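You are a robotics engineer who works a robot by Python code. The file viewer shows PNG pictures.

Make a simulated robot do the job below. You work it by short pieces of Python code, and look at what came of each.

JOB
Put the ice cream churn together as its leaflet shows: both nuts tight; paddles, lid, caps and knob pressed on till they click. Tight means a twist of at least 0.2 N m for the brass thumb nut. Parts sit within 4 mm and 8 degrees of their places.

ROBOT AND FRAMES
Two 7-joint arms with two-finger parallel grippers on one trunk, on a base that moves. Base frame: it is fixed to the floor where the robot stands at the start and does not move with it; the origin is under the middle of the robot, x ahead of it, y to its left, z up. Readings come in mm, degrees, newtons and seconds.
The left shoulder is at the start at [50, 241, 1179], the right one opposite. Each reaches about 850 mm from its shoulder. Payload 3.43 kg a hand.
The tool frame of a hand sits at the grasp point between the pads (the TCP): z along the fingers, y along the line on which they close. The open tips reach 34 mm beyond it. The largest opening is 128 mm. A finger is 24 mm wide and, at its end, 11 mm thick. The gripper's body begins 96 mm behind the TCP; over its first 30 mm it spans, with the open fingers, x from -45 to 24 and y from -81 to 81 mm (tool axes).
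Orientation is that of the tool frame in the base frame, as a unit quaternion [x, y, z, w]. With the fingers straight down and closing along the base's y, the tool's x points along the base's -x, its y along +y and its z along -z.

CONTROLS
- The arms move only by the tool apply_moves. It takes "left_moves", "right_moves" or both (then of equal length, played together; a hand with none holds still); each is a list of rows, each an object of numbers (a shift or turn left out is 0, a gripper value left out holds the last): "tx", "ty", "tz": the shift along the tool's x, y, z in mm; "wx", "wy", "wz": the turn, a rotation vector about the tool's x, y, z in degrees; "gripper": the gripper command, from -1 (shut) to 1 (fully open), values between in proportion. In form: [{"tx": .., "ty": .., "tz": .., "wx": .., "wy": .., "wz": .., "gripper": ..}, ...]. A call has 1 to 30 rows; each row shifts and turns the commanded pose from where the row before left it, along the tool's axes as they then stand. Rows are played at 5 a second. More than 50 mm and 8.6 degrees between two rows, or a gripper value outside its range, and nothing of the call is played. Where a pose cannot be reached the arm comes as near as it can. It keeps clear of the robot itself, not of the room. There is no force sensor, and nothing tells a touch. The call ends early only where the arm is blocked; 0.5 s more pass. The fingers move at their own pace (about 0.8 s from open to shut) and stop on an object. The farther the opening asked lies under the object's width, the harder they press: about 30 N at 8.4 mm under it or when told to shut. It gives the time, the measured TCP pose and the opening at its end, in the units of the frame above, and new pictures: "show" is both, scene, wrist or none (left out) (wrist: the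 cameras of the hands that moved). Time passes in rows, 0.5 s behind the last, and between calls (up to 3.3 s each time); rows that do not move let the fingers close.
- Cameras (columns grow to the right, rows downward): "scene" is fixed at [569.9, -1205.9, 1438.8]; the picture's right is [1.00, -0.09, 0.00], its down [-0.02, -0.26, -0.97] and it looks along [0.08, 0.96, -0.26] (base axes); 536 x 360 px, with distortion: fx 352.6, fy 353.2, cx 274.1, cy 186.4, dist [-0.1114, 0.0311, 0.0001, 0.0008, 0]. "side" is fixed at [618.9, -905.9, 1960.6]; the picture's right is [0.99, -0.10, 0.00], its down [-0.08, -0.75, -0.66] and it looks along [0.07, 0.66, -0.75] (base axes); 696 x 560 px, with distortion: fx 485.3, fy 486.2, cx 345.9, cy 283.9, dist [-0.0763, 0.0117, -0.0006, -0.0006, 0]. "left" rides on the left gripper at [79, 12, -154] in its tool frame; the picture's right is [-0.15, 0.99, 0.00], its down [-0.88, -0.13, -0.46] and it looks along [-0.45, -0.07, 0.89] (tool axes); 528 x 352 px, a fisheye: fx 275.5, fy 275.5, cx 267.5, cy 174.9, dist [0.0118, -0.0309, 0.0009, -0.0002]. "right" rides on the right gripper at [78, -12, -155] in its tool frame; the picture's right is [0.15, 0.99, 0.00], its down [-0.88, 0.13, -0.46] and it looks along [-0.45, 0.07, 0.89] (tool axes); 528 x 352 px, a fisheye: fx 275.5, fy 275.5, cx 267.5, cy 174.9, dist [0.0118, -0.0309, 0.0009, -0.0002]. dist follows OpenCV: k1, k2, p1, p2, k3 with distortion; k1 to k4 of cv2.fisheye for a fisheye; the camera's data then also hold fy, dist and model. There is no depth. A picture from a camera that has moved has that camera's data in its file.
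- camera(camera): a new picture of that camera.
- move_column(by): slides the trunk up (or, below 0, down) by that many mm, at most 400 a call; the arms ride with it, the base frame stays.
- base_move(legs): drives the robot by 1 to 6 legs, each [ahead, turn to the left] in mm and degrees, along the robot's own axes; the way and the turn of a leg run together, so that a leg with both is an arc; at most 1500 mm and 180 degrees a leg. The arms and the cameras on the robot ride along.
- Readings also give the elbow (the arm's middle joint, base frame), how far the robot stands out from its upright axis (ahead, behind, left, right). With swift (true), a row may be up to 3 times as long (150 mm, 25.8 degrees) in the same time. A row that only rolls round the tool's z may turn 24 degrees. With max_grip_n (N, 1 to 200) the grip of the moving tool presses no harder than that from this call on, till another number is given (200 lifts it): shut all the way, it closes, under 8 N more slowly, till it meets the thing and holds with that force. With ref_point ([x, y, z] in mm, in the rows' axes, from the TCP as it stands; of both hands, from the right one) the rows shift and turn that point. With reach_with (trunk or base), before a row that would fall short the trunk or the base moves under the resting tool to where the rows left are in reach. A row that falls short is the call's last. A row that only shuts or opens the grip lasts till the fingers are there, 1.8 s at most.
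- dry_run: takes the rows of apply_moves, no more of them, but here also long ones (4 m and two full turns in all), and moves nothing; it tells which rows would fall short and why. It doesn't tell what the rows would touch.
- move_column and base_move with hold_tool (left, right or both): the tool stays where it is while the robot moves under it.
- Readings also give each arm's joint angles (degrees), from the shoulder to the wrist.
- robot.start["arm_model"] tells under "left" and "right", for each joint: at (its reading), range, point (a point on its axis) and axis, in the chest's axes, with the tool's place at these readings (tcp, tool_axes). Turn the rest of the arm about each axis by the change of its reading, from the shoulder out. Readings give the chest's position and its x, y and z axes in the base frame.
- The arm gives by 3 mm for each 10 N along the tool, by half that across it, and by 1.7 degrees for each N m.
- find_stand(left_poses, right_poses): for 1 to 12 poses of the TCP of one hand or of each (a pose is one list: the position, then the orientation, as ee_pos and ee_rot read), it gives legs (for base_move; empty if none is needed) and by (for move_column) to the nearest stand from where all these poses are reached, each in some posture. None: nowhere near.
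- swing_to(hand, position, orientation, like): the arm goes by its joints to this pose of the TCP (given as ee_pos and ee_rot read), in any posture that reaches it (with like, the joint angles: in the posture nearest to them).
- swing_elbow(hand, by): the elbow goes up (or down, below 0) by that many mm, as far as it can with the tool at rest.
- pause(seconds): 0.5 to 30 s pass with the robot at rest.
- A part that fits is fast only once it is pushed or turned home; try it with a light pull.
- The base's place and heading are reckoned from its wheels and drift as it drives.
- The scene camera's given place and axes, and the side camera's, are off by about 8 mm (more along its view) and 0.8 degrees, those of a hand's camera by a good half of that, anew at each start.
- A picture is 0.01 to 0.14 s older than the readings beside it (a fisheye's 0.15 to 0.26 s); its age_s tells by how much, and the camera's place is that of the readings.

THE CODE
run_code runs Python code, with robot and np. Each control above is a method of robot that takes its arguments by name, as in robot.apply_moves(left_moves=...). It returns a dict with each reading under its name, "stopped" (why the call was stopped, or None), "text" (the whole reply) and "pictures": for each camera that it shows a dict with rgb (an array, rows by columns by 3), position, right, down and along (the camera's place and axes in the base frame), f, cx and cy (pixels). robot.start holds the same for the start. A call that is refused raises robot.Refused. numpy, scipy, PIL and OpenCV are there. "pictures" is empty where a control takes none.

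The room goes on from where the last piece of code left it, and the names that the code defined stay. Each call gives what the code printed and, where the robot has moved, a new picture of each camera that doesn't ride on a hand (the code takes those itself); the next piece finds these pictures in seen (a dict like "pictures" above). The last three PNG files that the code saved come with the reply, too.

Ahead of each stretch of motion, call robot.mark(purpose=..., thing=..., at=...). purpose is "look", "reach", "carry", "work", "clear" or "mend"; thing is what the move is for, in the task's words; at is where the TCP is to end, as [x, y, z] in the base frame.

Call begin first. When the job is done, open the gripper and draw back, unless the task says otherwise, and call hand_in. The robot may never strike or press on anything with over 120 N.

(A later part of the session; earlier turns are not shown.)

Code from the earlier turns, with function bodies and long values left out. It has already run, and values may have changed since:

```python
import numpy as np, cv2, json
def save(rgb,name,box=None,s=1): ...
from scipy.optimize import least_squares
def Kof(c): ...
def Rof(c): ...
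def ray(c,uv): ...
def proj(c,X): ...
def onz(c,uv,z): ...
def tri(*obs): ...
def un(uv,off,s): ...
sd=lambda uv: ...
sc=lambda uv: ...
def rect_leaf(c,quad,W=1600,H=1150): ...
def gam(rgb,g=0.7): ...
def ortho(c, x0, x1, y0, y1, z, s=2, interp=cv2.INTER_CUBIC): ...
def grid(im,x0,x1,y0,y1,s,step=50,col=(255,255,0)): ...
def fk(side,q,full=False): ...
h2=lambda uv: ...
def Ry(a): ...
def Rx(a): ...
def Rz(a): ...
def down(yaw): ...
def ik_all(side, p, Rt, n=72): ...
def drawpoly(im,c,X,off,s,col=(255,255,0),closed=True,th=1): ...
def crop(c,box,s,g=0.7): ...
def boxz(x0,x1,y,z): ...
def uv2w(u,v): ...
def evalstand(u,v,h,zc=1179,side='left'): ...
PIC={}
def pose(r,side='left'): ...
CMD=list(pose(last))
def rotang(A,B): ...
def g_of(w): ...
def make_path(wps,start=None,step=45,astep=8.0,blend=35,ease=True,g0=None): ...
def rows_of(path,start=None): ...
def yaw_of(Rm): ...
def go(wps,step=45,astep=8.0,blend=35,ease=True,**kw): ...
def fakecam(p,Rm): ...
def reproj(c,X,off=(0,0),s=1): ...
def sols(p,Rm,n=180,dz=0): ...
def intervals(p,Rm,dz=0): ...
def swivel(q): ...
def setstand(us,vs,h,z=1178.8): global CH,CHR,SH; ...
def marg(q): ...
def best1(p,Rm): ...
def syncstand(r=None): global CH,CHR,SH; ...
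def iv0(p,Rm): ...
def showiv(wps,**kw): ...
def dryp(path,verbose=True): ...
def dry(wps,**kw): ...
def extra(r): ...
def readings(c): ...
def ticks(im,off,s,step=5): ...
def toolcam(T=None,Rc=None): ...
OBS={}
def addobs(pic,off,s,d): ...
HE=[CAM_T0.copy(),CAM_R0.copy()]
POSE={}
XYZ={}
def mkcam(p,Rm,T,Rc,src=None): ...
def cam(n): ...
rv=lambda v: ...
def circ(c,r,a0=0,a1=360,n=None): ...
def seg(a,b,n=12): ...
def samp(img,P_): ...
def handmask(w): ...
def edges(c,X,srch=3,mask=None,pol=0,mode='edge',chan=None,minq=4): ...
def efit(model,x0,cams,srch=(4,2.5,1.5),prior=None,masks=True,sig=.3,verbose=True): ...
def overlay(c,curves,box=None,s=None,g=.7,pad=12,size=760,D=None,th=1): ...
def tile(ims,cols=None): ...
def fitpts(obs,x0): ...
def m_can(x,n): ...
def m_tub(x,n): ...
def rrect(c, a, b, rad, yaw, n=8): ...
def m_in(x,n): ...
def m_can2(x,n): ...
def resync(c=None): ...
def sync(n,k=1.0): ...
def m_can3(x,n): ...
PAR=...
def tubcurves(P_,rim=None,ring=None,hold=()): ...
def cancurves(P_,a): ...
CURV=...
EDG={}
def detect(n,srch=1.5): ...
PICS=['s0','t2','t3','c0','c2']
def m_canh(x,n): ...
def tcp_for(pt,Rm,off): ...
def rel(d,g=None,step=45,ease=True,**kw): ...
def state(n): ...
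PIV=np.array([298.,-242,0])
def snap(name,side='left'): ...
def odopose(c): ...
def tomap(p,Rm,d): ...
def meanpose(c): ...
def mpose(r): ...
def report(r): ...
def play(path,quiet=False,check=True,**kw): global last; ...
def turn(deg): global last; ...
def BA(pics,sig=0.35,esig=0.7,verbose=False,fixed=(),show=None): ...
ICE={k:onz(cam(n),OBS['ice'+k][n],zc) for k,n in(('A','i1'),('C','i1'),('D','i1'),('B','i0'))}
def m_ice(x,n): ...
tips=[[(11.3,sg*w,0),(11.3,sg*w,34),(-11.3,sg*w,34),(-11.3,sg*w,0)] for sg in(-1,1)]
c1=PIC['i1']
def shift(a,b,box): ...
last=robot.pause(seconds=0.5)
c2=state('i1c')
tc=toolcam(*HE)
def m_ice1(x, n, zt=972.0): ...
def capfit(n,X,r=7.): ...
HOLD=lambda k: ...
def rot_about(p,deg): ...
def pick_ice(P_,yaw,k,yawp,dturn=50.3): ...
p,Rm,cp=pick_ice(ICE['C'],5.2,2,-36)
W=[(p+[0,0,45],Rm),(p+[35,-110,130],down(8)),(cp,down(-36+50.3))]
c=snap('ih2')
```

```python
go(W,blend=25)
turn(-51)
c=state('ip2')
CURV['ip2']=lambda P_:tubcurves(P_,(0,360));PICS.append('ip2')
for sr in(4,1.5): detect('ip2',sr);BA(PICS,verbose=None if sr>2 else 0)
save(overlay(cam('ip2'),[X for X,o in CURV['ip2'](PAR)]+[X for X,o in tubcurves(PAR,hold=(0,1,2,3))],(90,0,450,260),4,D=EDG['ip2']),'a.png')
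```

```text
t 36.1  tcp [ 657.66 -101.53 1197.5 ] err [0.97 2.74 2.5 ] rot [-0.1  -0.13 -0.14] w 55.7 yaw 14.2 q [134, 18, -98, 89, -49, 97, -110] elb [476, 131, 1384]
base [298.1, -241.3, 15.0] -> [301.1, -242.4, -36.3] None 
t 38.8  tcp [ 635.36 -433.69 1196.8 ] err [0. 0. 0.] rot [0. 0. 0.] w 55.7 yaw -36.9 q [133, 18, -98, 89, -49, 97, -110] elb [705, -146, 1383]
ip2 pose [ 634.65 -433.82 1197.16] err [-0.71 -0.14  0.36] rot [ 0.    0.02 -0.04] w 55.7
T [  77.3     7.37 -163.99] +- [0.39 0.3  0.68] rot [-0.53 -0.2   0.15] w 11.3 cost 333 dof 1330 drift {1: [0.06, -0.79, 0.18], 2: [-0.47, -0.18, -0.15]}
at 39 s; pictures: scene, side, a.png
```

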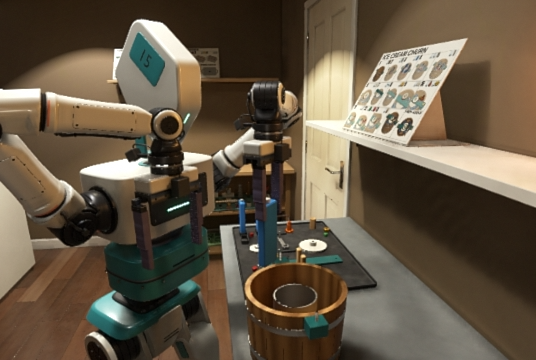

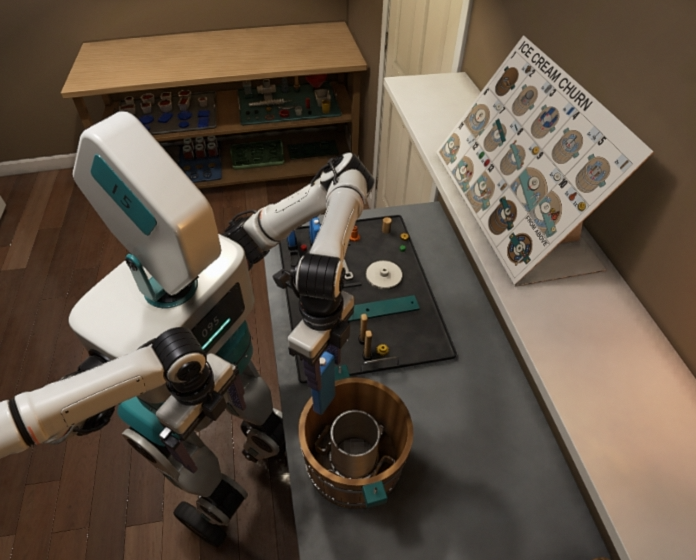

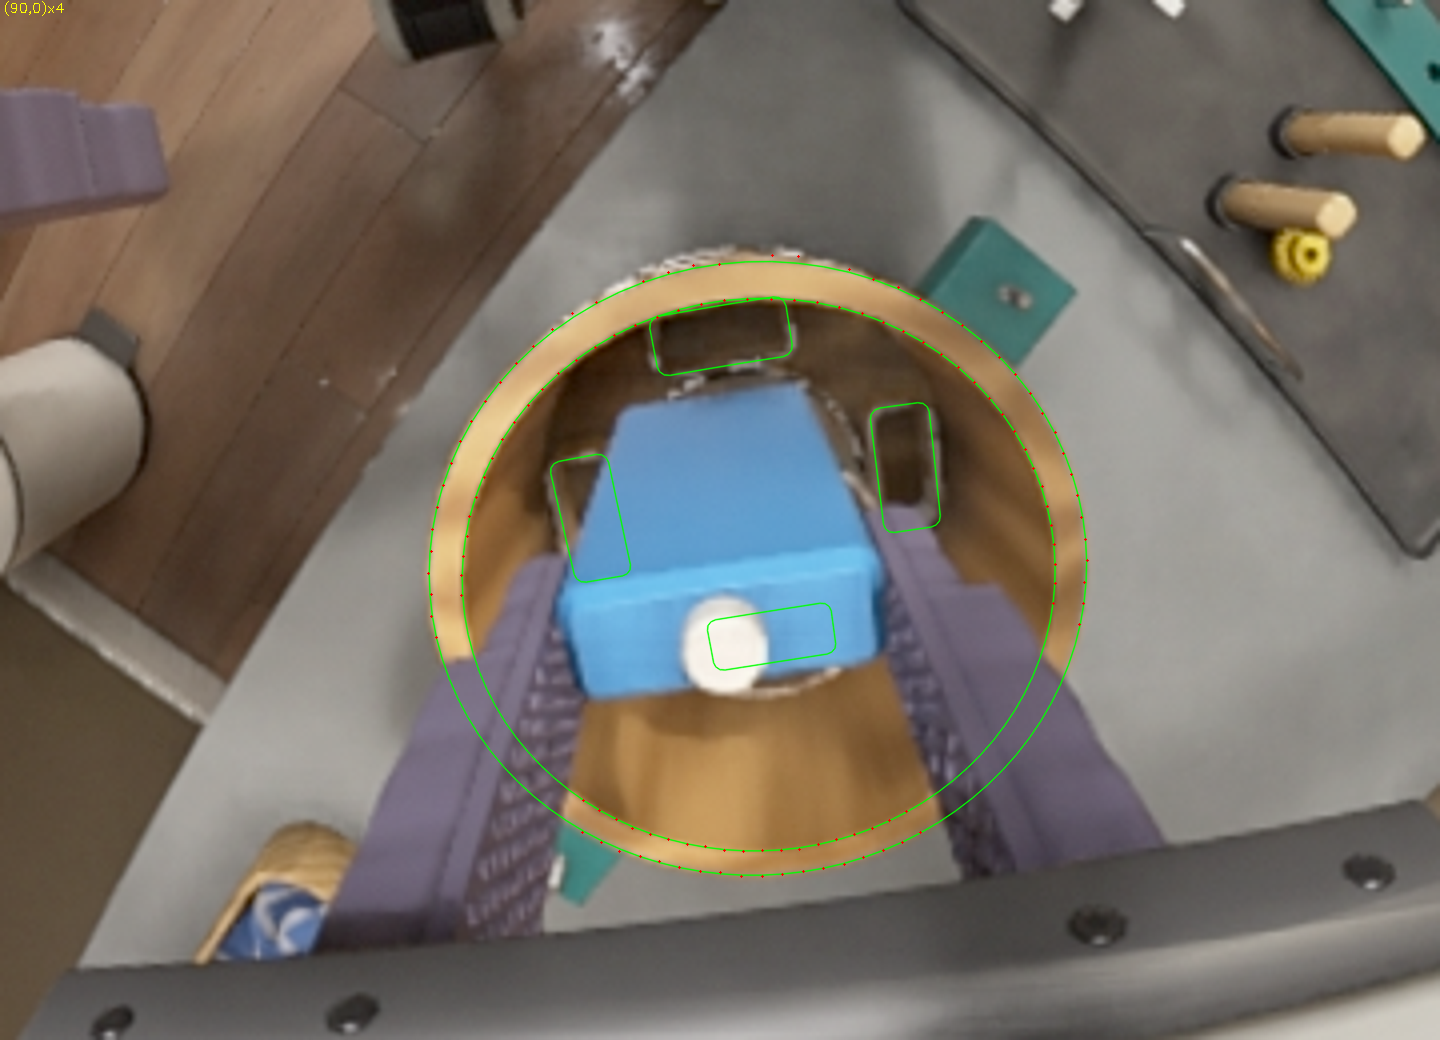

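```python
def m_ih(x,n):
    # x: cap x,y ; foot near-edge x, foot y ; yaw ; half width seen at foot
    Q=Rz(x[4]);zt,zb=m_ih.z;top=np.array([x[0],x[1],zt]);ft=np.array([x[2],x[3],zb])
    o=[(circ(top,7.2,n=30),dict(pol=-1,chan=(1,0,0))),(seg(ft+Q@[0,-20,0],ft+Q@[0,20,0],14),dict(chan=(-1,0,1)))]
    for sg in(-1,1): o.append((seg(ft+Q@[-2,sg*x[5],-5],ft+Q@[-2,sg*x[5],-50],10),dict(chan=(-1,0,1))))
    return o
def ice_inhand(n,zg):
    m_ih.z=(zg-980,zg-822);tc=toolcam(*HE);tc['rgb']=PIC[n]['rgb']
    x=efit(m_ih,[1.5,0,12,0,0,27.5],{'x':tc},srch=(5,3,1.5))
    return x,overlay(tc,[X for X,o in m_ih(x,0)],D=efit.D['x'],size=500,g=.9)
p,Rr=meanpose(PIC['ih2']);print('from the pick: top',Rr.T@(np.r_[ICE['C'][:2],980]-p),'foot',Rr.T@(np.r_[ICE['C'][:2],822]-p))
x,im=ice_inhand('ip2',p[2])
# thickness from the standing packs: far top edge, sides
c=cam('ig2')
for z in(972,970): print(z,onz(c,un([(232,462),(300,452),(440,433),(505,423)],(180,60),4),z).round(1).tolist(),onz(c,un([(220,347),(500,307)],(180,60),4),z-2).round(1).tolist())
print(onz(c,un([(258,178),(445,151)],(180,60),4),830))
save(im,'a.png')
```

```text
from the pick: top [ 2.25  0.54 -0.9 ] foot [  1.67   1.17 157.1 ]
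fit [ 2.28 -0.25 13.05  0.05  0.3  27.12] +- [0.08 0.09 0.11 0.14 0.49 0.1 ] n 63 med px 0.12
972 [[589.0, 164.4, 972.0], [587.8, 176.4, 972.0], [585.6, 200.8, 972.0], [584.4, 212.2, 972.0]] [[568.1, 164.3, 970.0], [563.9, 211.7, 970.0]]
970 [[590.0, 164.1, 970.0], [588.8, 176.3, 970.0], [586.6, 201.0, 970.0], [585.3, 212.4, 970.0]] [[568.9, 164.0, 968.0], [564.6, 211.9, 968.0]]
[[569.51 160.11 830.  ]
 [564.79 214.19 830.  ]]
at 39 s; pictures: a.png
```

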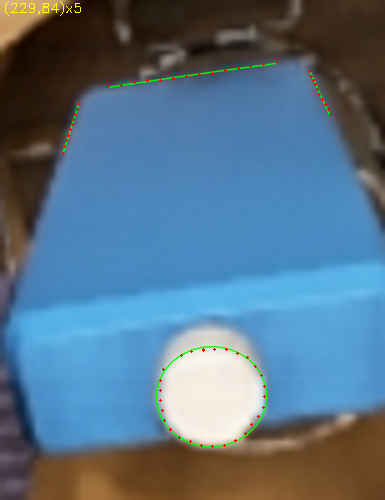

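```python
def fitpose(n,curv,srch=(2.5,1.5),sigp=0.55,sigr=0.06,esig=.6,feat=True):
    """refine one picture's tool pose against the map"""
    p0,R0_=meanpose(PIC[n]);x=np.zeros(6);m=handmask(PIC[n]['w'])
    fs=[f for f in OBS if n in OBS[f] and f in XYZ] if feat else []
    mk=lambda x:mkcam(p0+x[:3],rv(x[3:])@R0_,*HE,PIC[n])
    for sr in srch:
        D=[edges(mk(x),X,sr,m,**o) for X,o in curv]
        def res(x):
            c=mk(x);r=[x[:3]/sigp,x[3:]/sigr]+[((proj(c,X)-e)*nr).sum(1)[ok]/esig for (X,o),(e,nr,ok) in zip(curv,D)]
            r+=[(proj(c,XYZ[f])-OBS[f][n])/.35 for f in fs]
            return np.concatenate(r)
        s=least_squares(res,x,loss='soft_l1',f_scale=1.5);x=s.x
    POSE[n]=(p0+x[:3],rv(x[3:])@R0_);fitpose.D=D
    print(n,'pose fix',x,'n',len(s.fun)-6,'med px %.2f'%(np.median(np.abs(s.fun[6:]))*esig if len(s.fun)>6 else 0));return POSE[n]
def ice_down(k,off,yaw,name):
    hp,a=HOLD(k);Rm=down(yaw);hp[2]=868
    t=tcp_for(hp,Rm,off);go([(np.r_[t[:2],CMD[0][2]-25],Rm),(t,Rm)],blend=20)
    c=state(name);cv_=tubcurves(PAR,(0,360));p,Rr=fitpose(name,cv_)
    e=p+Rr@off-hp;print('foot off holder',e,'in holder axes',Rz(a).T@e,'yaw err',yaw_of(Rr)-yaw)
    return e,overlay(cam(name),[X for X,o in cv_]+[X for X,o in tubcurves(PAR,hold=(k,))],(90,0,450,260),2.5)
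sync('ip2');off=np.array([2.0,0.1,157.1])
e,im=ice_down(2,off,PAR['tyaw']+45,'iq2');save(im,'a.png')
```

```text
t 40.4  tcp [ 633.75 -431.15 1026.  ] err [-0.93  0.24  0.9 ] rot [ 0.04 -0.25 -0.1 ] w 55.7 yaw -36.1 q [121, 20, -108, 107, -64, 76, -101] elb [742, -158, 1326]
iq2 pose [ 633.53 -431.76 1025.94] err [-1.15 -0.37  0.84] rot [ 0.13 -0.26 -0.08] w 55.7
iq2 pose fix [ 1.81  2.07  4.36  0.   -0.    0.02] n 78 med px 0.16
foot off holder [1.38 2.07 5.2 ] in holder axes [ 0.11 -2.49  5.2 ] yaw err -0.0664422177590609
at 40 s; pictures: scene, side, a.png
```

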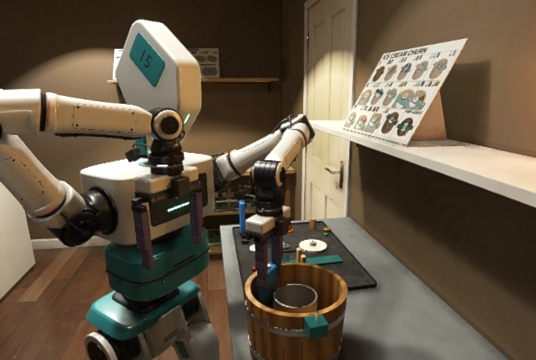

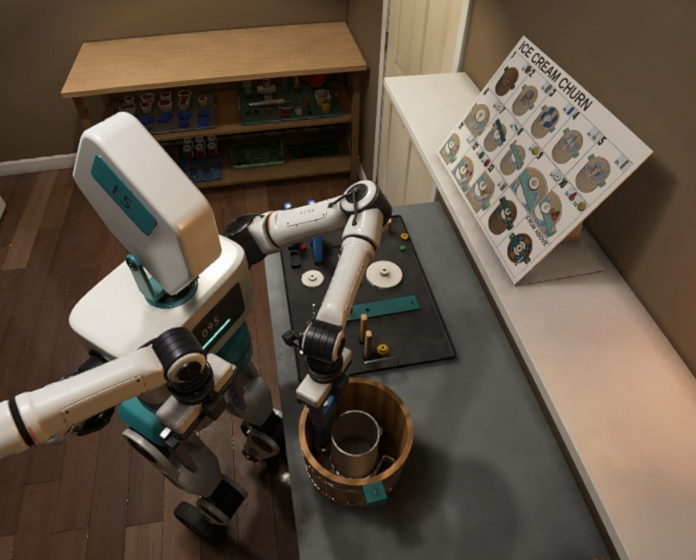

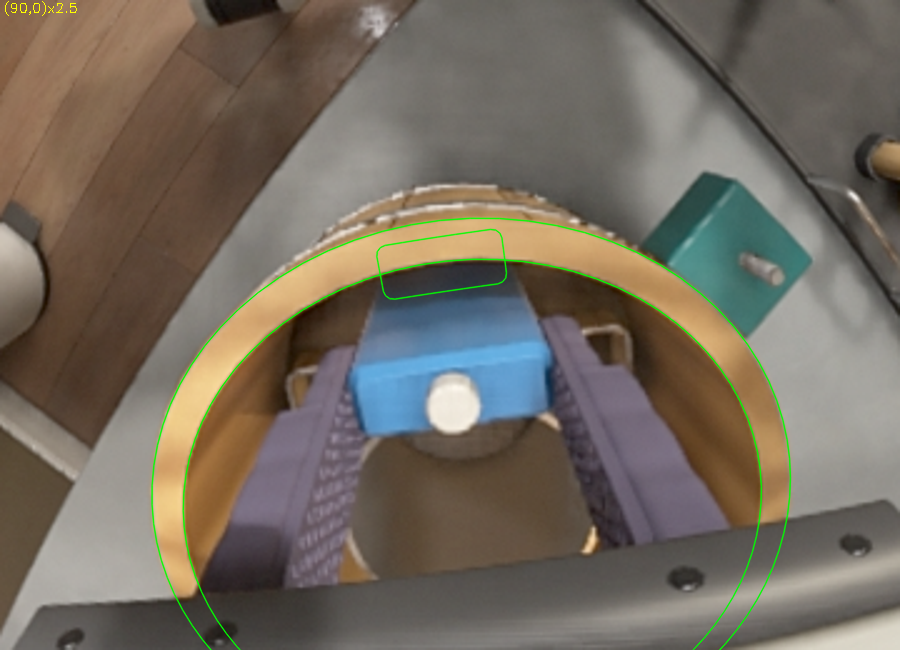

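```python
last=robot.pause(seconds=0.5);report(last)
c=state('iq2b');print(PIC['iq2']['age_s'],c['age_s'],shift(PIC['iq2']['rgb'],c['rgb'],(345,60,420,140)))
cv_=tubcurves(PAR,(0,360));p,Rr=fitpose('iq2b',cv_)
hp,a=HOLD(2);hp[2]=868;e=p+Rr@off-hp;print(e)
save(overlay(cam('iq2b'),[X for X,o in cv_],(130,50,430,260),4,D=fitpose.D),'a.png')
print({n:PIC[n]['age_s'] for n in PIC})
```

```text
t 40.9  tcp [ 633.65 -431.05 1026.5 ] err [-1.03  0.35  1.4 ] rot [ 0.04 -0.25 -0.1 ] w 55.7 yaw -36.1 q [121, 20, -108, 107, -64, 76, -101] elb [742, -158, 1326]
iq2b pose [ 633.53 -431.64 1026.43] err [-1.15 -0.25  1.33] rot [ 0.13 -0.26 -0.09] w 55.7
0.212 0.223 [2.32 1.48]
iq2b pose fix [ 1.63  1.93 -0.69  0.01 -0.01  0.02] n 81 med px 0.14
[1.21 2.09 0.64]
{'s0': 0.211, 'r0': 0.197, 'leaf': 0.214, 't1': 0.218, 't2': 0.226, 't3': 0.23, 'c0': 0.201, 'c1': 0.221, 'c2': 0.215, 'c3': 0.204, 'c4': 0.208, 'c5': 0.209, 'c6': 0.216, 'i0': 0.228, 'i1': 0.216, 'i1b': 0.216, 'i1c': 0.228, 'ig2': 0.206, 'ih2': 0.208, 'ip2': 0.224, 'iq2': 0.212, 'iq2b': 0.223}
at 41 s; pictures: scene, side, a.png
```

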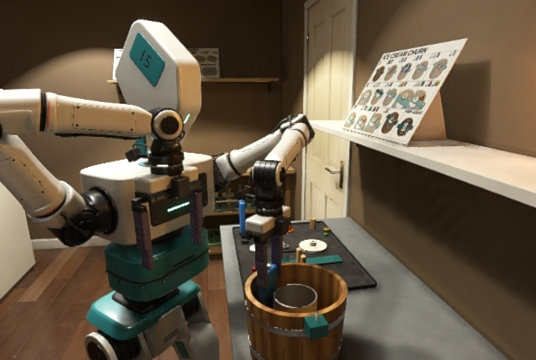

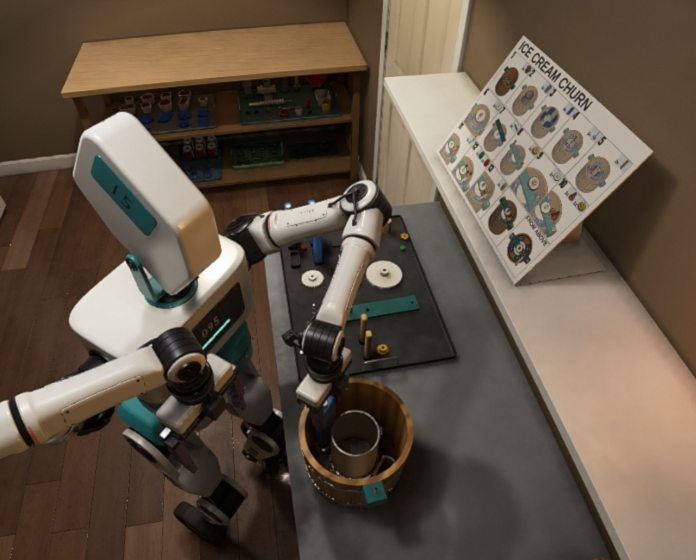

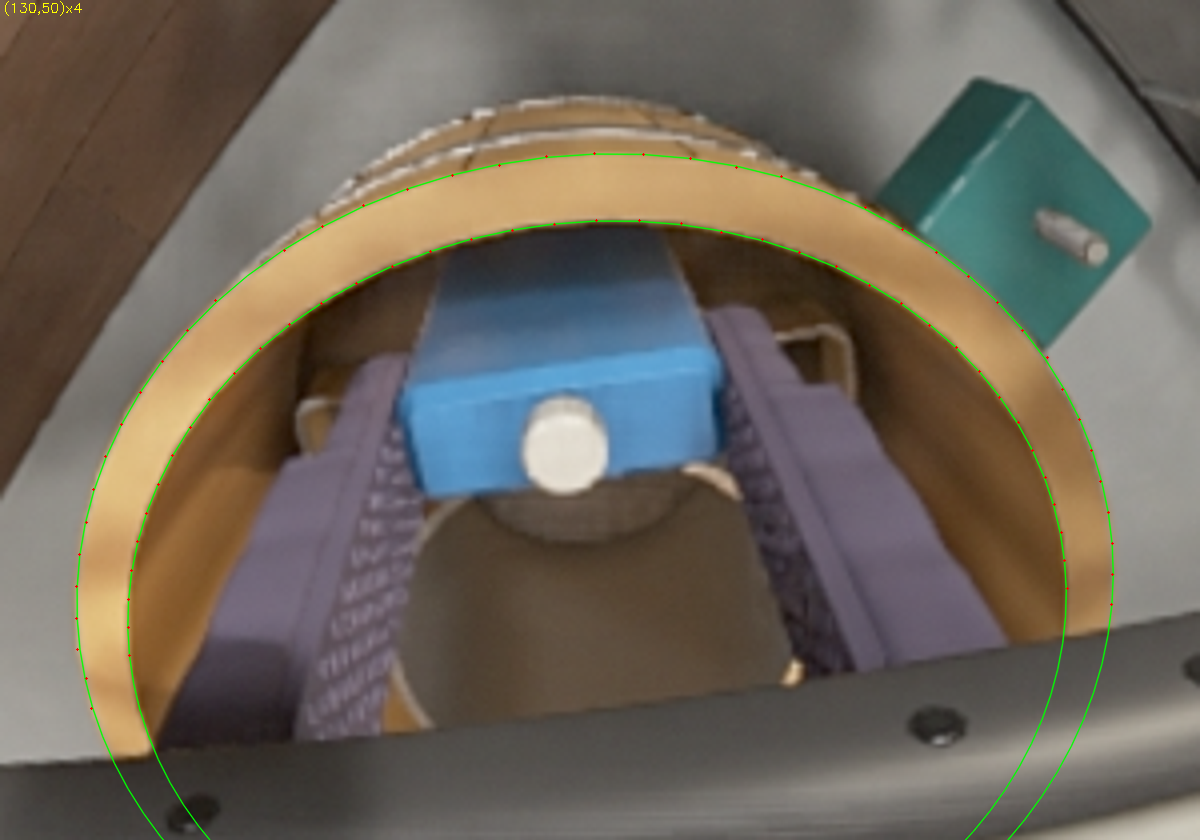

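```python
def go(wps,step=45,astep=8.0,blend=35,ease=True,rest=2,**kw):
    path=make_path(wps,None,step,astep,blend,ease);return play(path+[path[-1]]*rest,**kw)
def rel(d,g=None,step=45,ease=True,rest=1,**kw): return go([(CMD[0]+np.array(d,float),CMD[1],g)],step=step,ease=ease,rest=rest,**kw)
def ice_in(e,name):
    p0=CMD[0].copy();Rm=CMD[1];d=np.array([-e[0],-e[1],0]);zend=829.0-(868+e[2])
    go([(p0+d+[0,0,-3],Rm),(p0+d+[0,0,-14],Rm),(p0+d+[0,0,zend],Rm)],step=9,blend=0,rest=1)
    c=state(name);p,Rr=fitpose(name,tubcurves(PAR,(0,360)),sigp=1);print('foot',p+Rr@off,'holder',HOLD(int(name[-1]))[0])
    return crop(c,(130,50,430,260),2.5,.8)
save(ice_in(e,'ir2'),'a.png')
```

```text
t 42.5  tcp [ 632.44 -434.14  987.8 ] err [-1.04 -0.66  2.34] rot [ 0.04 -0.25 -0.1 ] w 55.7 yaw -36.1 q [118, 18, -112, 108, -68, 72, -99] elb [745, -169, 1312]
ir2 pose [ 632.44 -434.07  988.46] err [-1.03 -0.59  2.99] rot [ 0.11 -0.22 -0.16] w 55.7
ir2 pose fix [ 2.3   1.73 -0.33  0.   -0.    0.01] n 71 med px 0.11
foot [ 633.79 -430.78  831.02] holder [ 633.12 -430.13    0.  ]
at 43 s; pictures: scene, side, a.png
```

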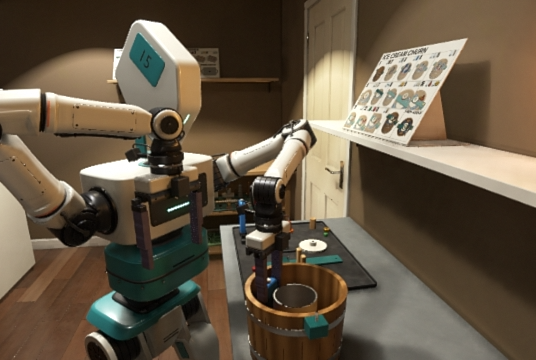

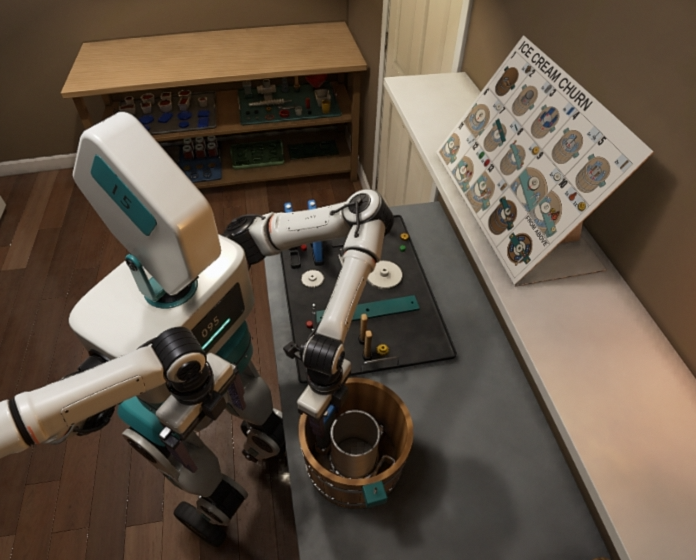

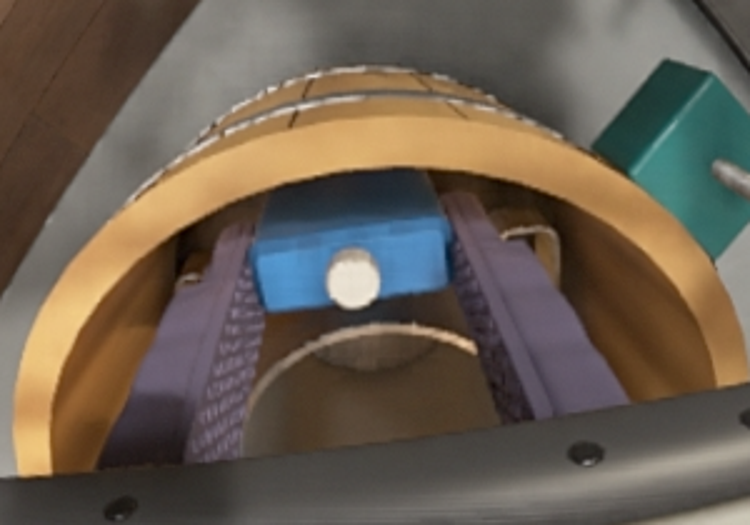

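```python
def release_rise(w,dz_to,thing,xy=None,Rm2=None,g2=None,hold=2,up=30):
    p0=CMD[0].copy();Rm=CMD[1].copy();t=np.r_[p0[:2] if xy is None else xy,dz_to]
    robot.mark(purpose='clear',thing=thing,at=[float(v) for v in t])
    pre=[(p0,Rm,g_of(w))]+[(p0+[0,0,1.],Rm,g_of(w))]*(hold-1)
    wps=[(p0+[0,0,up],Rm,g_of(w)),(t,Rm if Rm2 is None else Rm2,g2)]
    path=make_path(wps,start=pre[-1][:2],g0=g_of(w),blend=15)
    return play(pre+path)
def fetch_ice(key,k,yawp):
    robot.mark(purpose='reach',thing='ice pack',at=[float(ICE[key][0]),float(ICE[key][1]),978])
    turn(15-last['robot x, y, heading'][2])
    Rm=down(5.2);p=np.r_[ICE[key][:2],978.]
    go([(p+[8,-45,90],down(8),g_of(70)),(p+[0,0,55],Rm,g_of(70)),(p,Rm,g_of(70))],blend=20,step=42,rest=1)
    c=state('ig%d'%k)
    x=capfit('ig%d'%k,np.r_[ICE[key][:2],980]);e=x[:2]-meanpose(c)[0][:2];print('cap - tcp',e)
    assert np.abs(e).max()<5
    p=CMD[0]+[0,e[1] if abs(e[1])>1.2 else 0,0]
    play([(p,Rm,g_of(46))]*2)
    c=snap('ih%d'%k);assert 53<c['w']<58
    return p,Rm
def carry_ice(p,Rm,k,yawp,via):
    hp,a=HOLD(k);hp[2]=1195;d=hp-PIV;rr=np.hypot(*d[:2]);hp[:2]=PIV[:2]+d[:2]*min(1,480/rr)
    dt=last['robot x, y, heading'][2]+35.5;cp=rot_about(hp,dt)
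    robot.mark(purpose='carry',thing='ice pack',at=[float(HOLD(k)[0][0]),float(HOLD(k)[0][1]),987])
    go([(p+[0,0,42],Rm),(p+via,down(5.2+(yawp+dt-5.2)*.3)),(cp,down(yawp+dt))],blend=25,rest=0)
    turn(-dt)
    n='ip%d'%k;c=state(n)
    x,im=ice_inhand(n,meanpose(PIC['ih%d'%k])[0][2])
    return np.array([x[2]-11,x[3],m_ih.z[1]]),im
ICE['B'][:2]=ICE['A'][:2]+ICE['D'][:2]-ICE['C'][:2]
release_rise(72,1078,'ice pack')
p,Rm=fetch_ice('D',0,-36)
off,im=carry_ice(p,Rm,0,PAR['tyaw']+45,[20,-110,130]);print(off)
cv_=tubcurves(PAR,(0,360));fitpose('ip0',cv_,sigp=2,srch=(4,1.5))
save(tile([im,overlay(cam('ip0'),[X for X,o in cv_]+[X for X,o in tubcurves(PAR,hold=(0,1,2,3))],(90,0,450,260),2.5)]),'a.png')
```

```text
t 44.5  tcp [ 632.05 -431.64 1078.2 ] err [-1.43  1.84  0.2 ] rot [-0.04 -0.11 -0.1 ] w 71.3 yaw -36.1 q [125, 20, -104, 103, -58, 82, -103] elb [733, -148, 1344]
base [301.1, -242.4, -36.3] -> [297.6, -238.0, 14.7] None 
t 47.3  tcp [ 657.59 -104.11 1078.2 ] err [0. 0. 0.] rot [0. 0. 0.] w 71.3 yaw 14.4 q [125, 20, -104, 103, -58, 82, -103] elb [504, 151, 1347]
t 50.0  tcp [651.27 196.51 978.9 ] err [-1.64  0.84  0.9 ] rot [ 0.   0.  -0.3] w 70.5 yaw 4.9 q [114, 61, -115, 102, -80, 84, -151] elb [369, 299, 1237]
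ig0 pose [651.78 196.43 978.36] err [-1.13  0.77  0.36] rot [ 0.06 -0.03 -0.23] w 70.5
cap - tcp [ 2.12 -1.76]
t 50.7  tcp [652.46 193.81 977.8 ] err [-0.45 -0.1  -0.2 ] rot [ 0.   0.  -0.3] w 55.3 yaw 4.9 q [114, 61, -115, 102, -80, 84, -151] elb [368, 296, 1237]
t 53.4  tcp [ 750.74  -85.75 1194.8 ] err [-1.16  0.12 -0.2 ] rot [-0.09 -0.24  0.06] w 55.3 yaw 14.2 q [127, 9, -101, 65, -55, 101, -125] elb [519, 96, 1365]
base [297.6, -238.0, 14.7] -> [296.9, -243.5, -36.8] None 
t 56.2  tcp [ 702.98 -497.43 1195.6 ] err [0. 0. 0.] rot [0. 0. 0.] w 55.3 yaw -37.2 q [127, 9, -101, 65, -55, 101, -125] elb [702, -204, 1363]
ip0 pose [ 703.03 -497.84 1195.07] err [ 0.06 -0.41 -0.53] rot [-0.04 -0.02 -0.  ] w 55.3
fit [ 1.49  0.35 10.21 -0.06  0.64 27.31] +- [0.1  0.13 0.1  0.13 0.47 0.09] n 50 med px 0.08
[ -0.79  -0.06 156.05]
ip0 pose fix [ 0.34  0.02  0.75  0.   -0.   -0.  ] n 130 med px 0.11
at 56 s; pictures: scene, side, a.png
```

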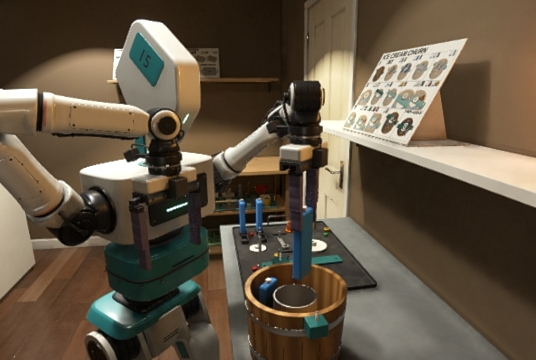

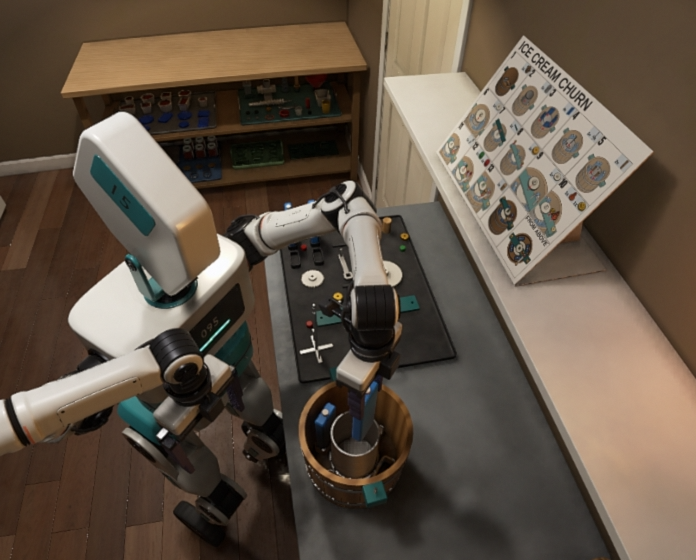

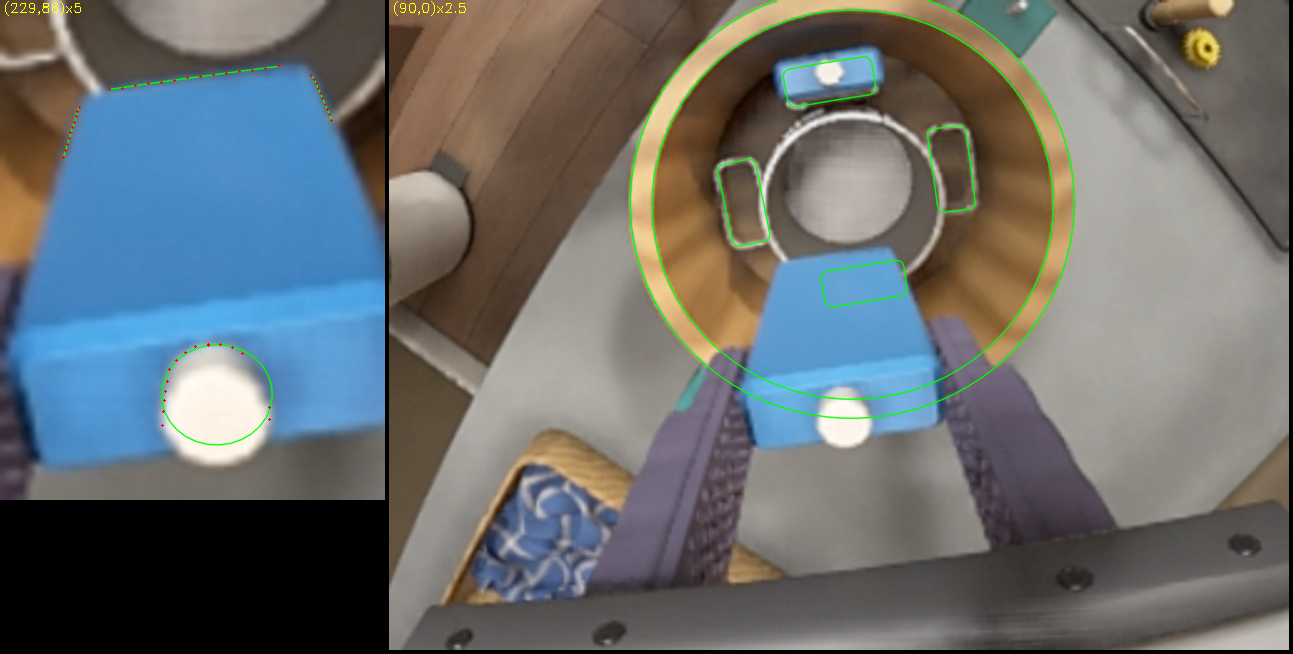

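```python
sync('ip0')
e,im=ice_down(0,off,PAR['tyaw']+45,'iq0')
assert np.abs(e[:2]).max()<5
im2=ice_in(e,'ir0');save(tile([im,im2]),'a.png')
```

```text
t 58.1  tcp [ 755.62 -518.06 1021.4 ] err [ 0.21  1.01 -2.65] rot [-0.18  0.18 -0.21] w 55.3 yaw -36.3 q [111, 11, -109, 70, -65, 84, -126] elb [742, -215, 1284]
iq0 pose [ 755.19 -518.79 1021.53] err [-0.22  0.28 -2.51] rot [-0.12  0.09 -0.24] w 55.3
iq0 pose fix [ 0.93  0.64  1.02  0.02 -0.01 -0.01] n 93 med px 0.11
foot off holder [ 0.46  0.65 -1.5 ] in holder axes [-0.01  0.8  -1.5 ] yaw err -0.25096321979650327
t 59.6  tcp [ 754.12 -519.76  987.2 ] err [-0.83 -0.04  0.66] rot [-0.22  0.07 -0.21] w 55.3 yaw -36.3 q [108, 11, -111, 71, -68, 80, -125] elb [743, -220, 1264]
ir0 pose [ 753.87 -519.42  987.06] err [-1.08  0.3   0.52] rot [-0.12  0.09 -0.24] w 55.3
ir0 pose fix [ 1.66 -0.26  0.85  0.01 -0.01 -0.  ] n 83 med px 0.13
foot [ 755.9  -520.49  831.87] holder [ 756.02 -519.58    0.  ]
at 60 s; pictures: scene, side, a.png
```

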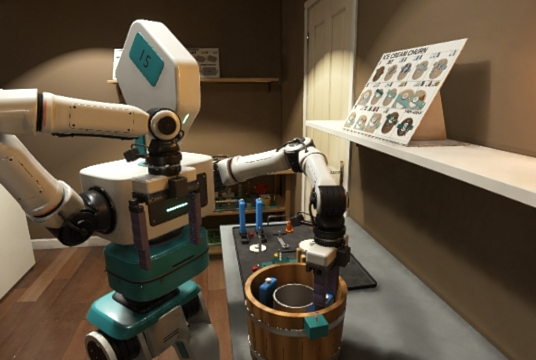

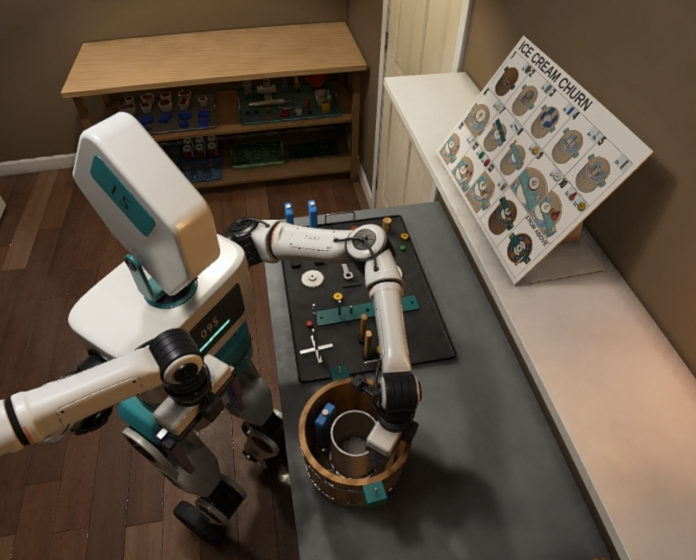

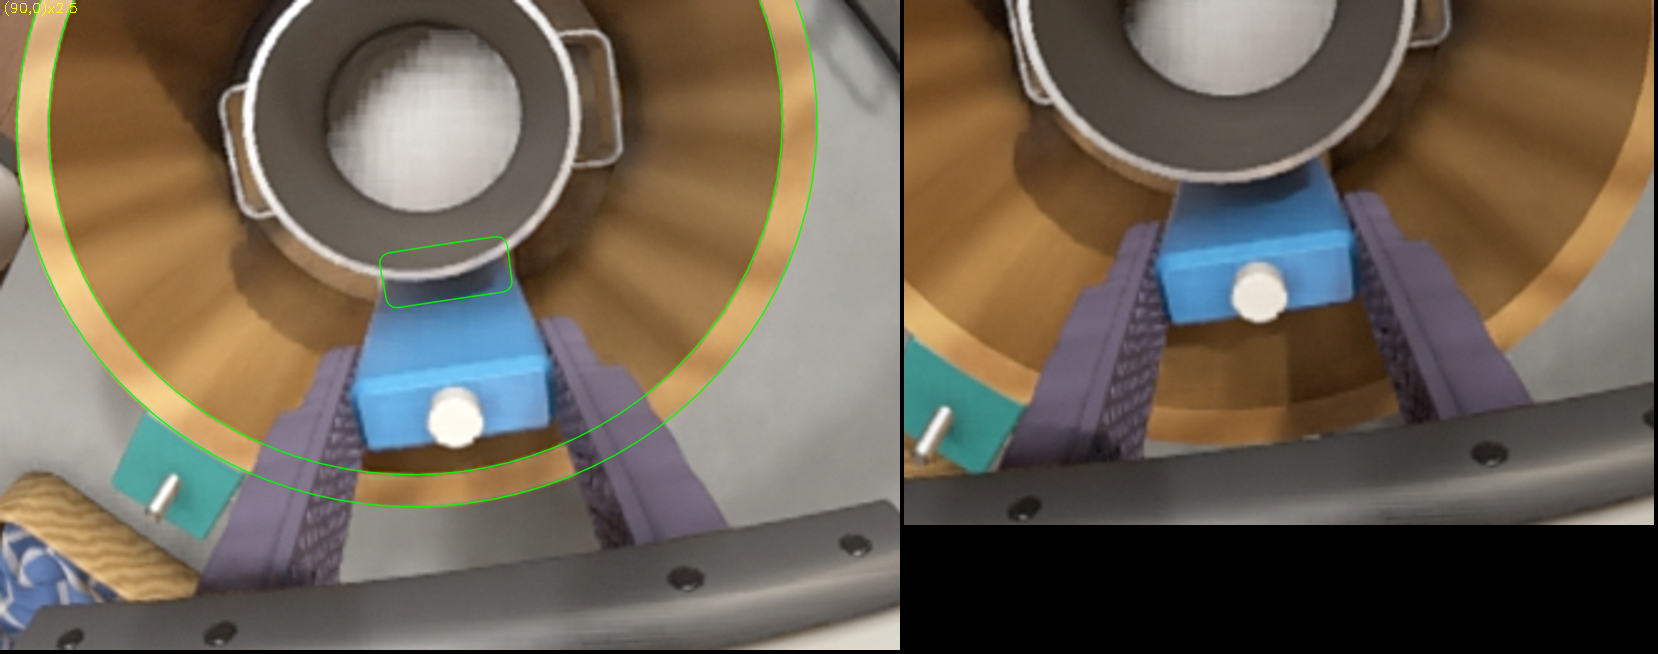

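```python
release_rise(72,1078,'ice pack',xy=(712,-480),up=45)
p,Rm=fetch_ice('B',1,54)
off,im=carry_ice(p,Rm,1,PAR['tyaw']+135,[20,-130,130]);print(off)
cv_=tubcurves(PAR,(0,360));fitpose('ip1',cv_,sigp=2,srch=(4,1.5))
save(tile([im,overlay(cam('ip1'),[X for X,o in cv_]+[X for X,o in tubcurves(PAR,hold=(0,1,2,3))],(90,0,450,260),2.5)]),'a.png')
```

```text
t 61.8  tcp [ 711.52 -480.45 1077.9 ] err [-0.48 -0.45 -0.1 ] rot [-0.14 -0.07 -0.1 ] w 71.5 yaw -36.1 q [119, 17, -106, 84, -62, 87, -117] elb [741, -180, 1317]
base [296.9, -243.5, -36.9] -> [303.2, -239.6, 14.7] None 
t 64.6  tcp [ 741.58  -68.12 1076.9 ] err [0. 0. 0.] rot [0. 0. 0.] w 71.5 yaw 15.5 q [119, 17, -106, 84, -62, 87, -117] elb [525, 141, 1321]
t 67.6  tcp [647.29 282.62 976.5 ] err [ 1.96  1.75 -1.5 ] rot [-0.23  0.1   0.15] w 70.3 yaw 5.4 q [114, 66, -116, 91, -80, 86, -167] elb [349, 304, 1227]
ig1 pose [647.07 282.39 977.01] err [ 1.74  1.52 -0.99] rot [-0.14  0.09  0.14] w 70.3
cap - tcp [-0.91 -1.63]
t 68.6  tcp [644.98 279.03 977.9 ] err [-0.35 -0.21 -0.1 ] rot [-0.12  0.11  0.15] w 55.5 yaw 5.4 q [114, 66, -116, 91, -80, 86, -166] elb [348, 304, 1229]
t 71.9  tcp [ 713.13  -11.55 1196.9 ] err [0.96 1.13 1.9 ] rot [ 0.11 -0.23 -0.17] w 55.5 yaw 104.0 q [136, 22, -112, 79, -48, 96, -40] elb [465, 152, 1387]
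base [303.2, -239.6, 14.7] -> [298.4, -242.4, -34.6] None 
t 74.6  tcp [ 743.02 -403.93 1197.6 ] err [0. 0. 0.] rot [0. 0. 0.] w 55.5 yaw 54.5 q [136, 22, -112, 79, -49, 96, -40] elb [704, -108, 1387]
ip1 pose [ 743.29 -404.44 1196.51] err [ 0.28 -0.51 -1.09] rot [ 0.03 -0.   -0.03] w 55.5
fit [ 0.56  0.04 11.72  0.34  0.35 27.36] +- [0.08 0.12 0.1  0.14 0.46 0.1 ] n 64 med px 0.11
[  0.72   0.34 156.65]
ip1 pose fix [-0.33 -4.91  0.33 -0.01  0.    0.  ] n 101 med px 0.07
at 75 s; pictures: scene, side, a.png
```

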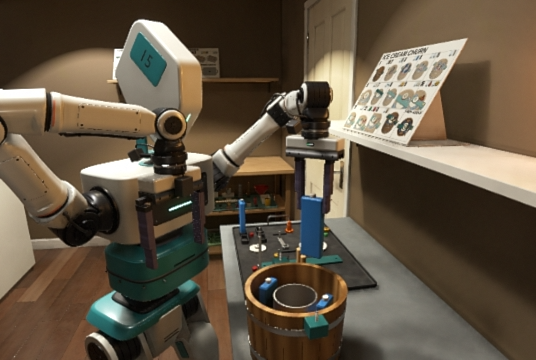

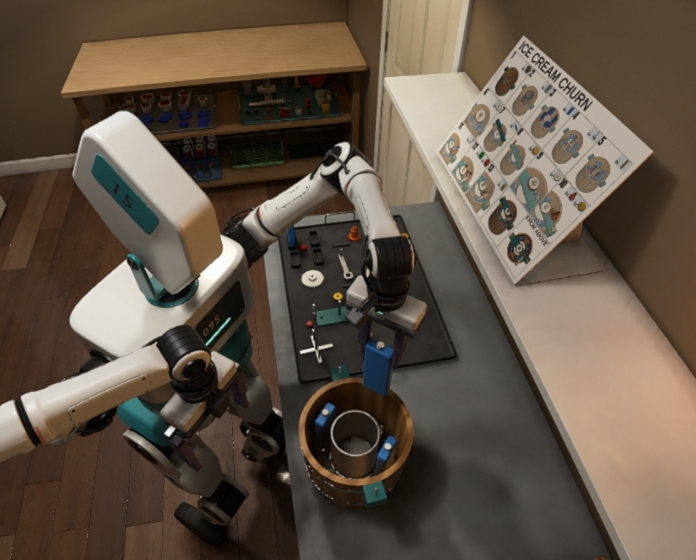

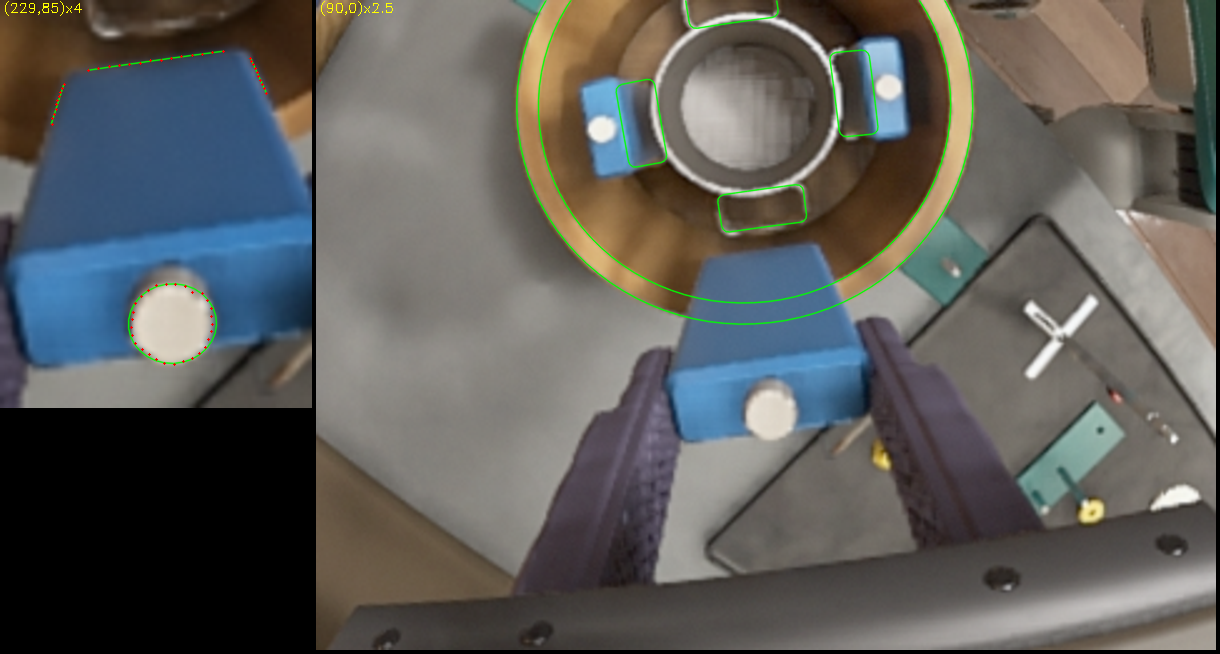

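```python
sync('ip1')
def fitpose2(n,curv,**kw): 
    return fitpose(n,curv,srch=(6,3,1.5),sigp=3)
def ice_down(k,off,yaw,name):
    hp,a=HOLD(k);Rm=down(yaw);hp[2]=868
    t=tcp_for(hp,Rm,off);go([(np.r_[t[:2],CMD[0][2]-25],Rm),(t,Rm)],blend=20)
    c=state(name);cv_=tubcurves(PAR,(0,360));p,Rr=fitpose2(name,cv_)
    e=p+Rr@off-hp;print('foot off holder',e,'in holder axes',Rz(a).T@e,'yaw err',yaw_of(Rr)-yaw)
    return e,overlay(cam(name),[X for X,o in cv_]+[X for X,o in tubcurves(PAR,hold=(k,))],(90,0,450,260),2.5)
e,im=ice_down(1,off,PAR['tyaw']+135,'iq1')
save(im,'a.png')
```

```text
t 76.3  tcp [ 740.9  -409.42 1023.3 ] err [ 0.91  3.6  -1.35] rot [-0.1   0.2   0.06] w 55.5 yaw 54.0 q [124, 25, -120, 97, -60, 74, -32] elb [742, -119, 1330]
iq1 pose [ 740.74 -410.55 1023.21] err [ 0.74  2.48 -1.45] rot [-0.12  0.18  0.07] w 55.5
iq1 pose fix [ 0.99 -2.22  0.32 -0.   -0.01  0.  ] n 91 med px 0.10
foot off holder [ 1.24 -0.09 -1.13] in holder axes [ 0.66 -1.06 -1.13] yaw err 0.0696920449045706
at 76 s; pictures: scene, side, a.png
```

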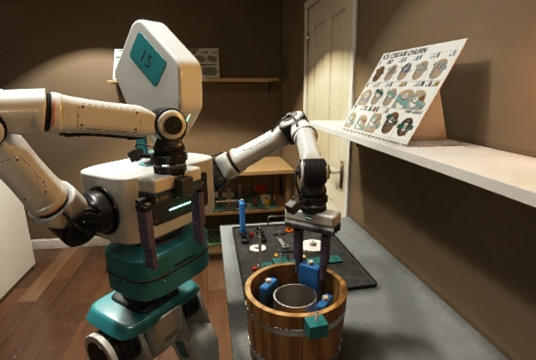

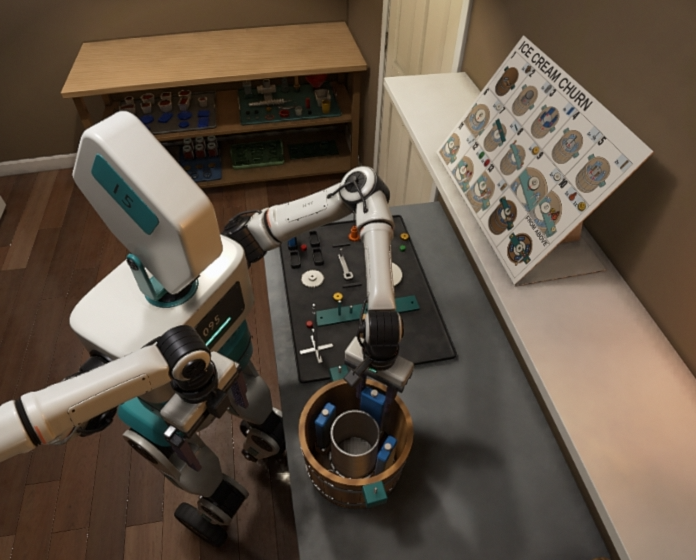

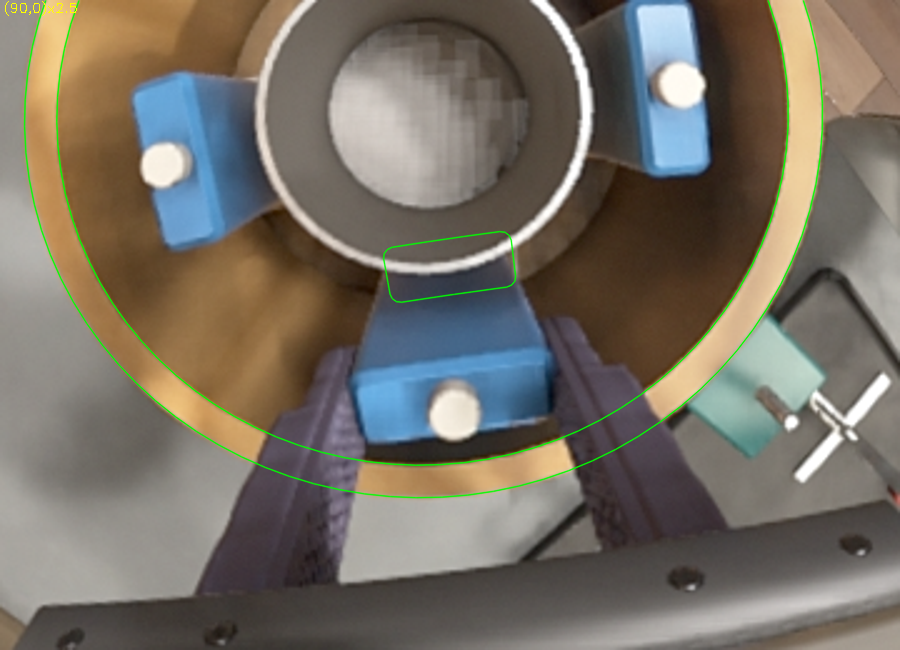

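```python
def ice_in(e,name):
    p0=CMD[0].copy();Rm=CMD[1];d=np.array([-e[0],-e[1],0]);zend=829.0-(868+e[2])
    go([(p0+d+[0,0,-3],Rm),(p0+d+[0,0,-14],Rm),(p0+d+[0,0,zend],Rm)],step=9,blend=0,rest=1)
    c=state(name);p,Rr=fitpose2(name,tubcurves(PAR,(0,360)));f=p+Rr@off;print('foot',f,'holder',HOLD(int(name[-1]))[0])
    assert f[2]<834
    return crop(c,(130,50,430,260),2.5,.8)
im2=ice_in(e,'ir1')
release_rise(72,1078,'ice pack',up=45)
def fetch_ice(key,k,yaw):
    robot.mark(purpose='reach',thing='ice pack',at=[float(ICE[key][0]),float(ICE[key][1]),978])
    turn(15-last['robot x, y, heading'][2])
    Rm=down(yaw);p=np.r_[ICE[key][:2],978.]
    go([(p+[20,-45,90],down(yaw-8),g_of(70)),(p+[0,0,55],Rm,g_of(70)),(p,Rm,g_of(70))],blend=20,step=42,rest=2)
    c=state('ig%d'%k)
    x=capfit('ig%d'%k,np.r_[ICE[key][:2],980]);e=x[:2]-meanpose(c)[0][:2];print('cap - tcp',e)
    save(overlay(cam('ig%d'%k),[circ(np.r_[x[:2],980],x[2])],(0,0,528,290),2.5),'b.png')
    assert np.abs(e).max()<5
    p=CMD[0]+[0,e[1] if abs(e[1])>1.2 else 0,0]
    play([(p,Rm,g_of(46))]*2)
    c=snap('ih%d'%k);assert 53<c['w']<58
    return p,Rm
p,Rm=fetch_ice('A',3,185.2)
```

```text
t 77.8  tcp [ 739.2  -409.42  986.6 ] err [ 0.45  3.52 -0.18] rot [-0.05  0.1   0.06] w 55.5 yaw 54.0 q [121, 25, -122, 98, -63, 70, -30] elb [749, -124, 1317]
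ir1 pose [ 739.   -409.55  986.5 ] err [ 0.25  3.38 -0.28] rot [-0.08  0.11  0.05] w 55.5
ir1 pose fix [ 0.45 -2.27  2.22 -0.01 -0.    0.  ] n 89 med px 0.10
foot [ 738.45 -412.45  832.07] holder [ 739.29 -413.41    0.  ]
t 79.9  tcp [ 737.71 -408.22 1077.2 ] err [-1.04  4.72 -0.8 ] rot [-0.1   0.2   0.06] w 71.7 yaw 54.0 q [128, 25, -117, 94, -56, 81, -34] elb [734, -106, 1351]
base [298.4, -242.4, -34.6] -> [293.7, -244.0, 15.6] None 
t 82.7  tcp [ 707.83  -12.14 1077.2 ] err [0. 0. 0.] rot [0. 0. 0.] w 71.7 yaw 104.0 q [128, 25, -117, 94, -56, 81, -34] elb [478, 178, 1350]
t 86.1  tcp [570.07 273.52 980.2 ] err [ 0.04 -0.47  2.2 ] rot [ 0.12 -0.11  0.04] w 70.4 yaw -174.8 q [126, 78, -124, 107, -83, 90, 16] elb [272, 314, 1217]
ig3 pose [570.06 273.9  980.28] err [ 0.03 -0.09  2.28] rot [ 0.16 -0.12  0.05] w 70.4
cap - tcp [-4.44  0.05]
t 87.3  tcp [569.97 273.52 980.1 ] err [-0.06 -0.47  2.1 ] rot [ 0.12 -0.11  0.04] w 55.5 yaw -174.8 q [126, 78, -124, 107, -83, 90, 16] elb [269, 312, 1214]
at 87 s; pictures: scene, side, b.png
```

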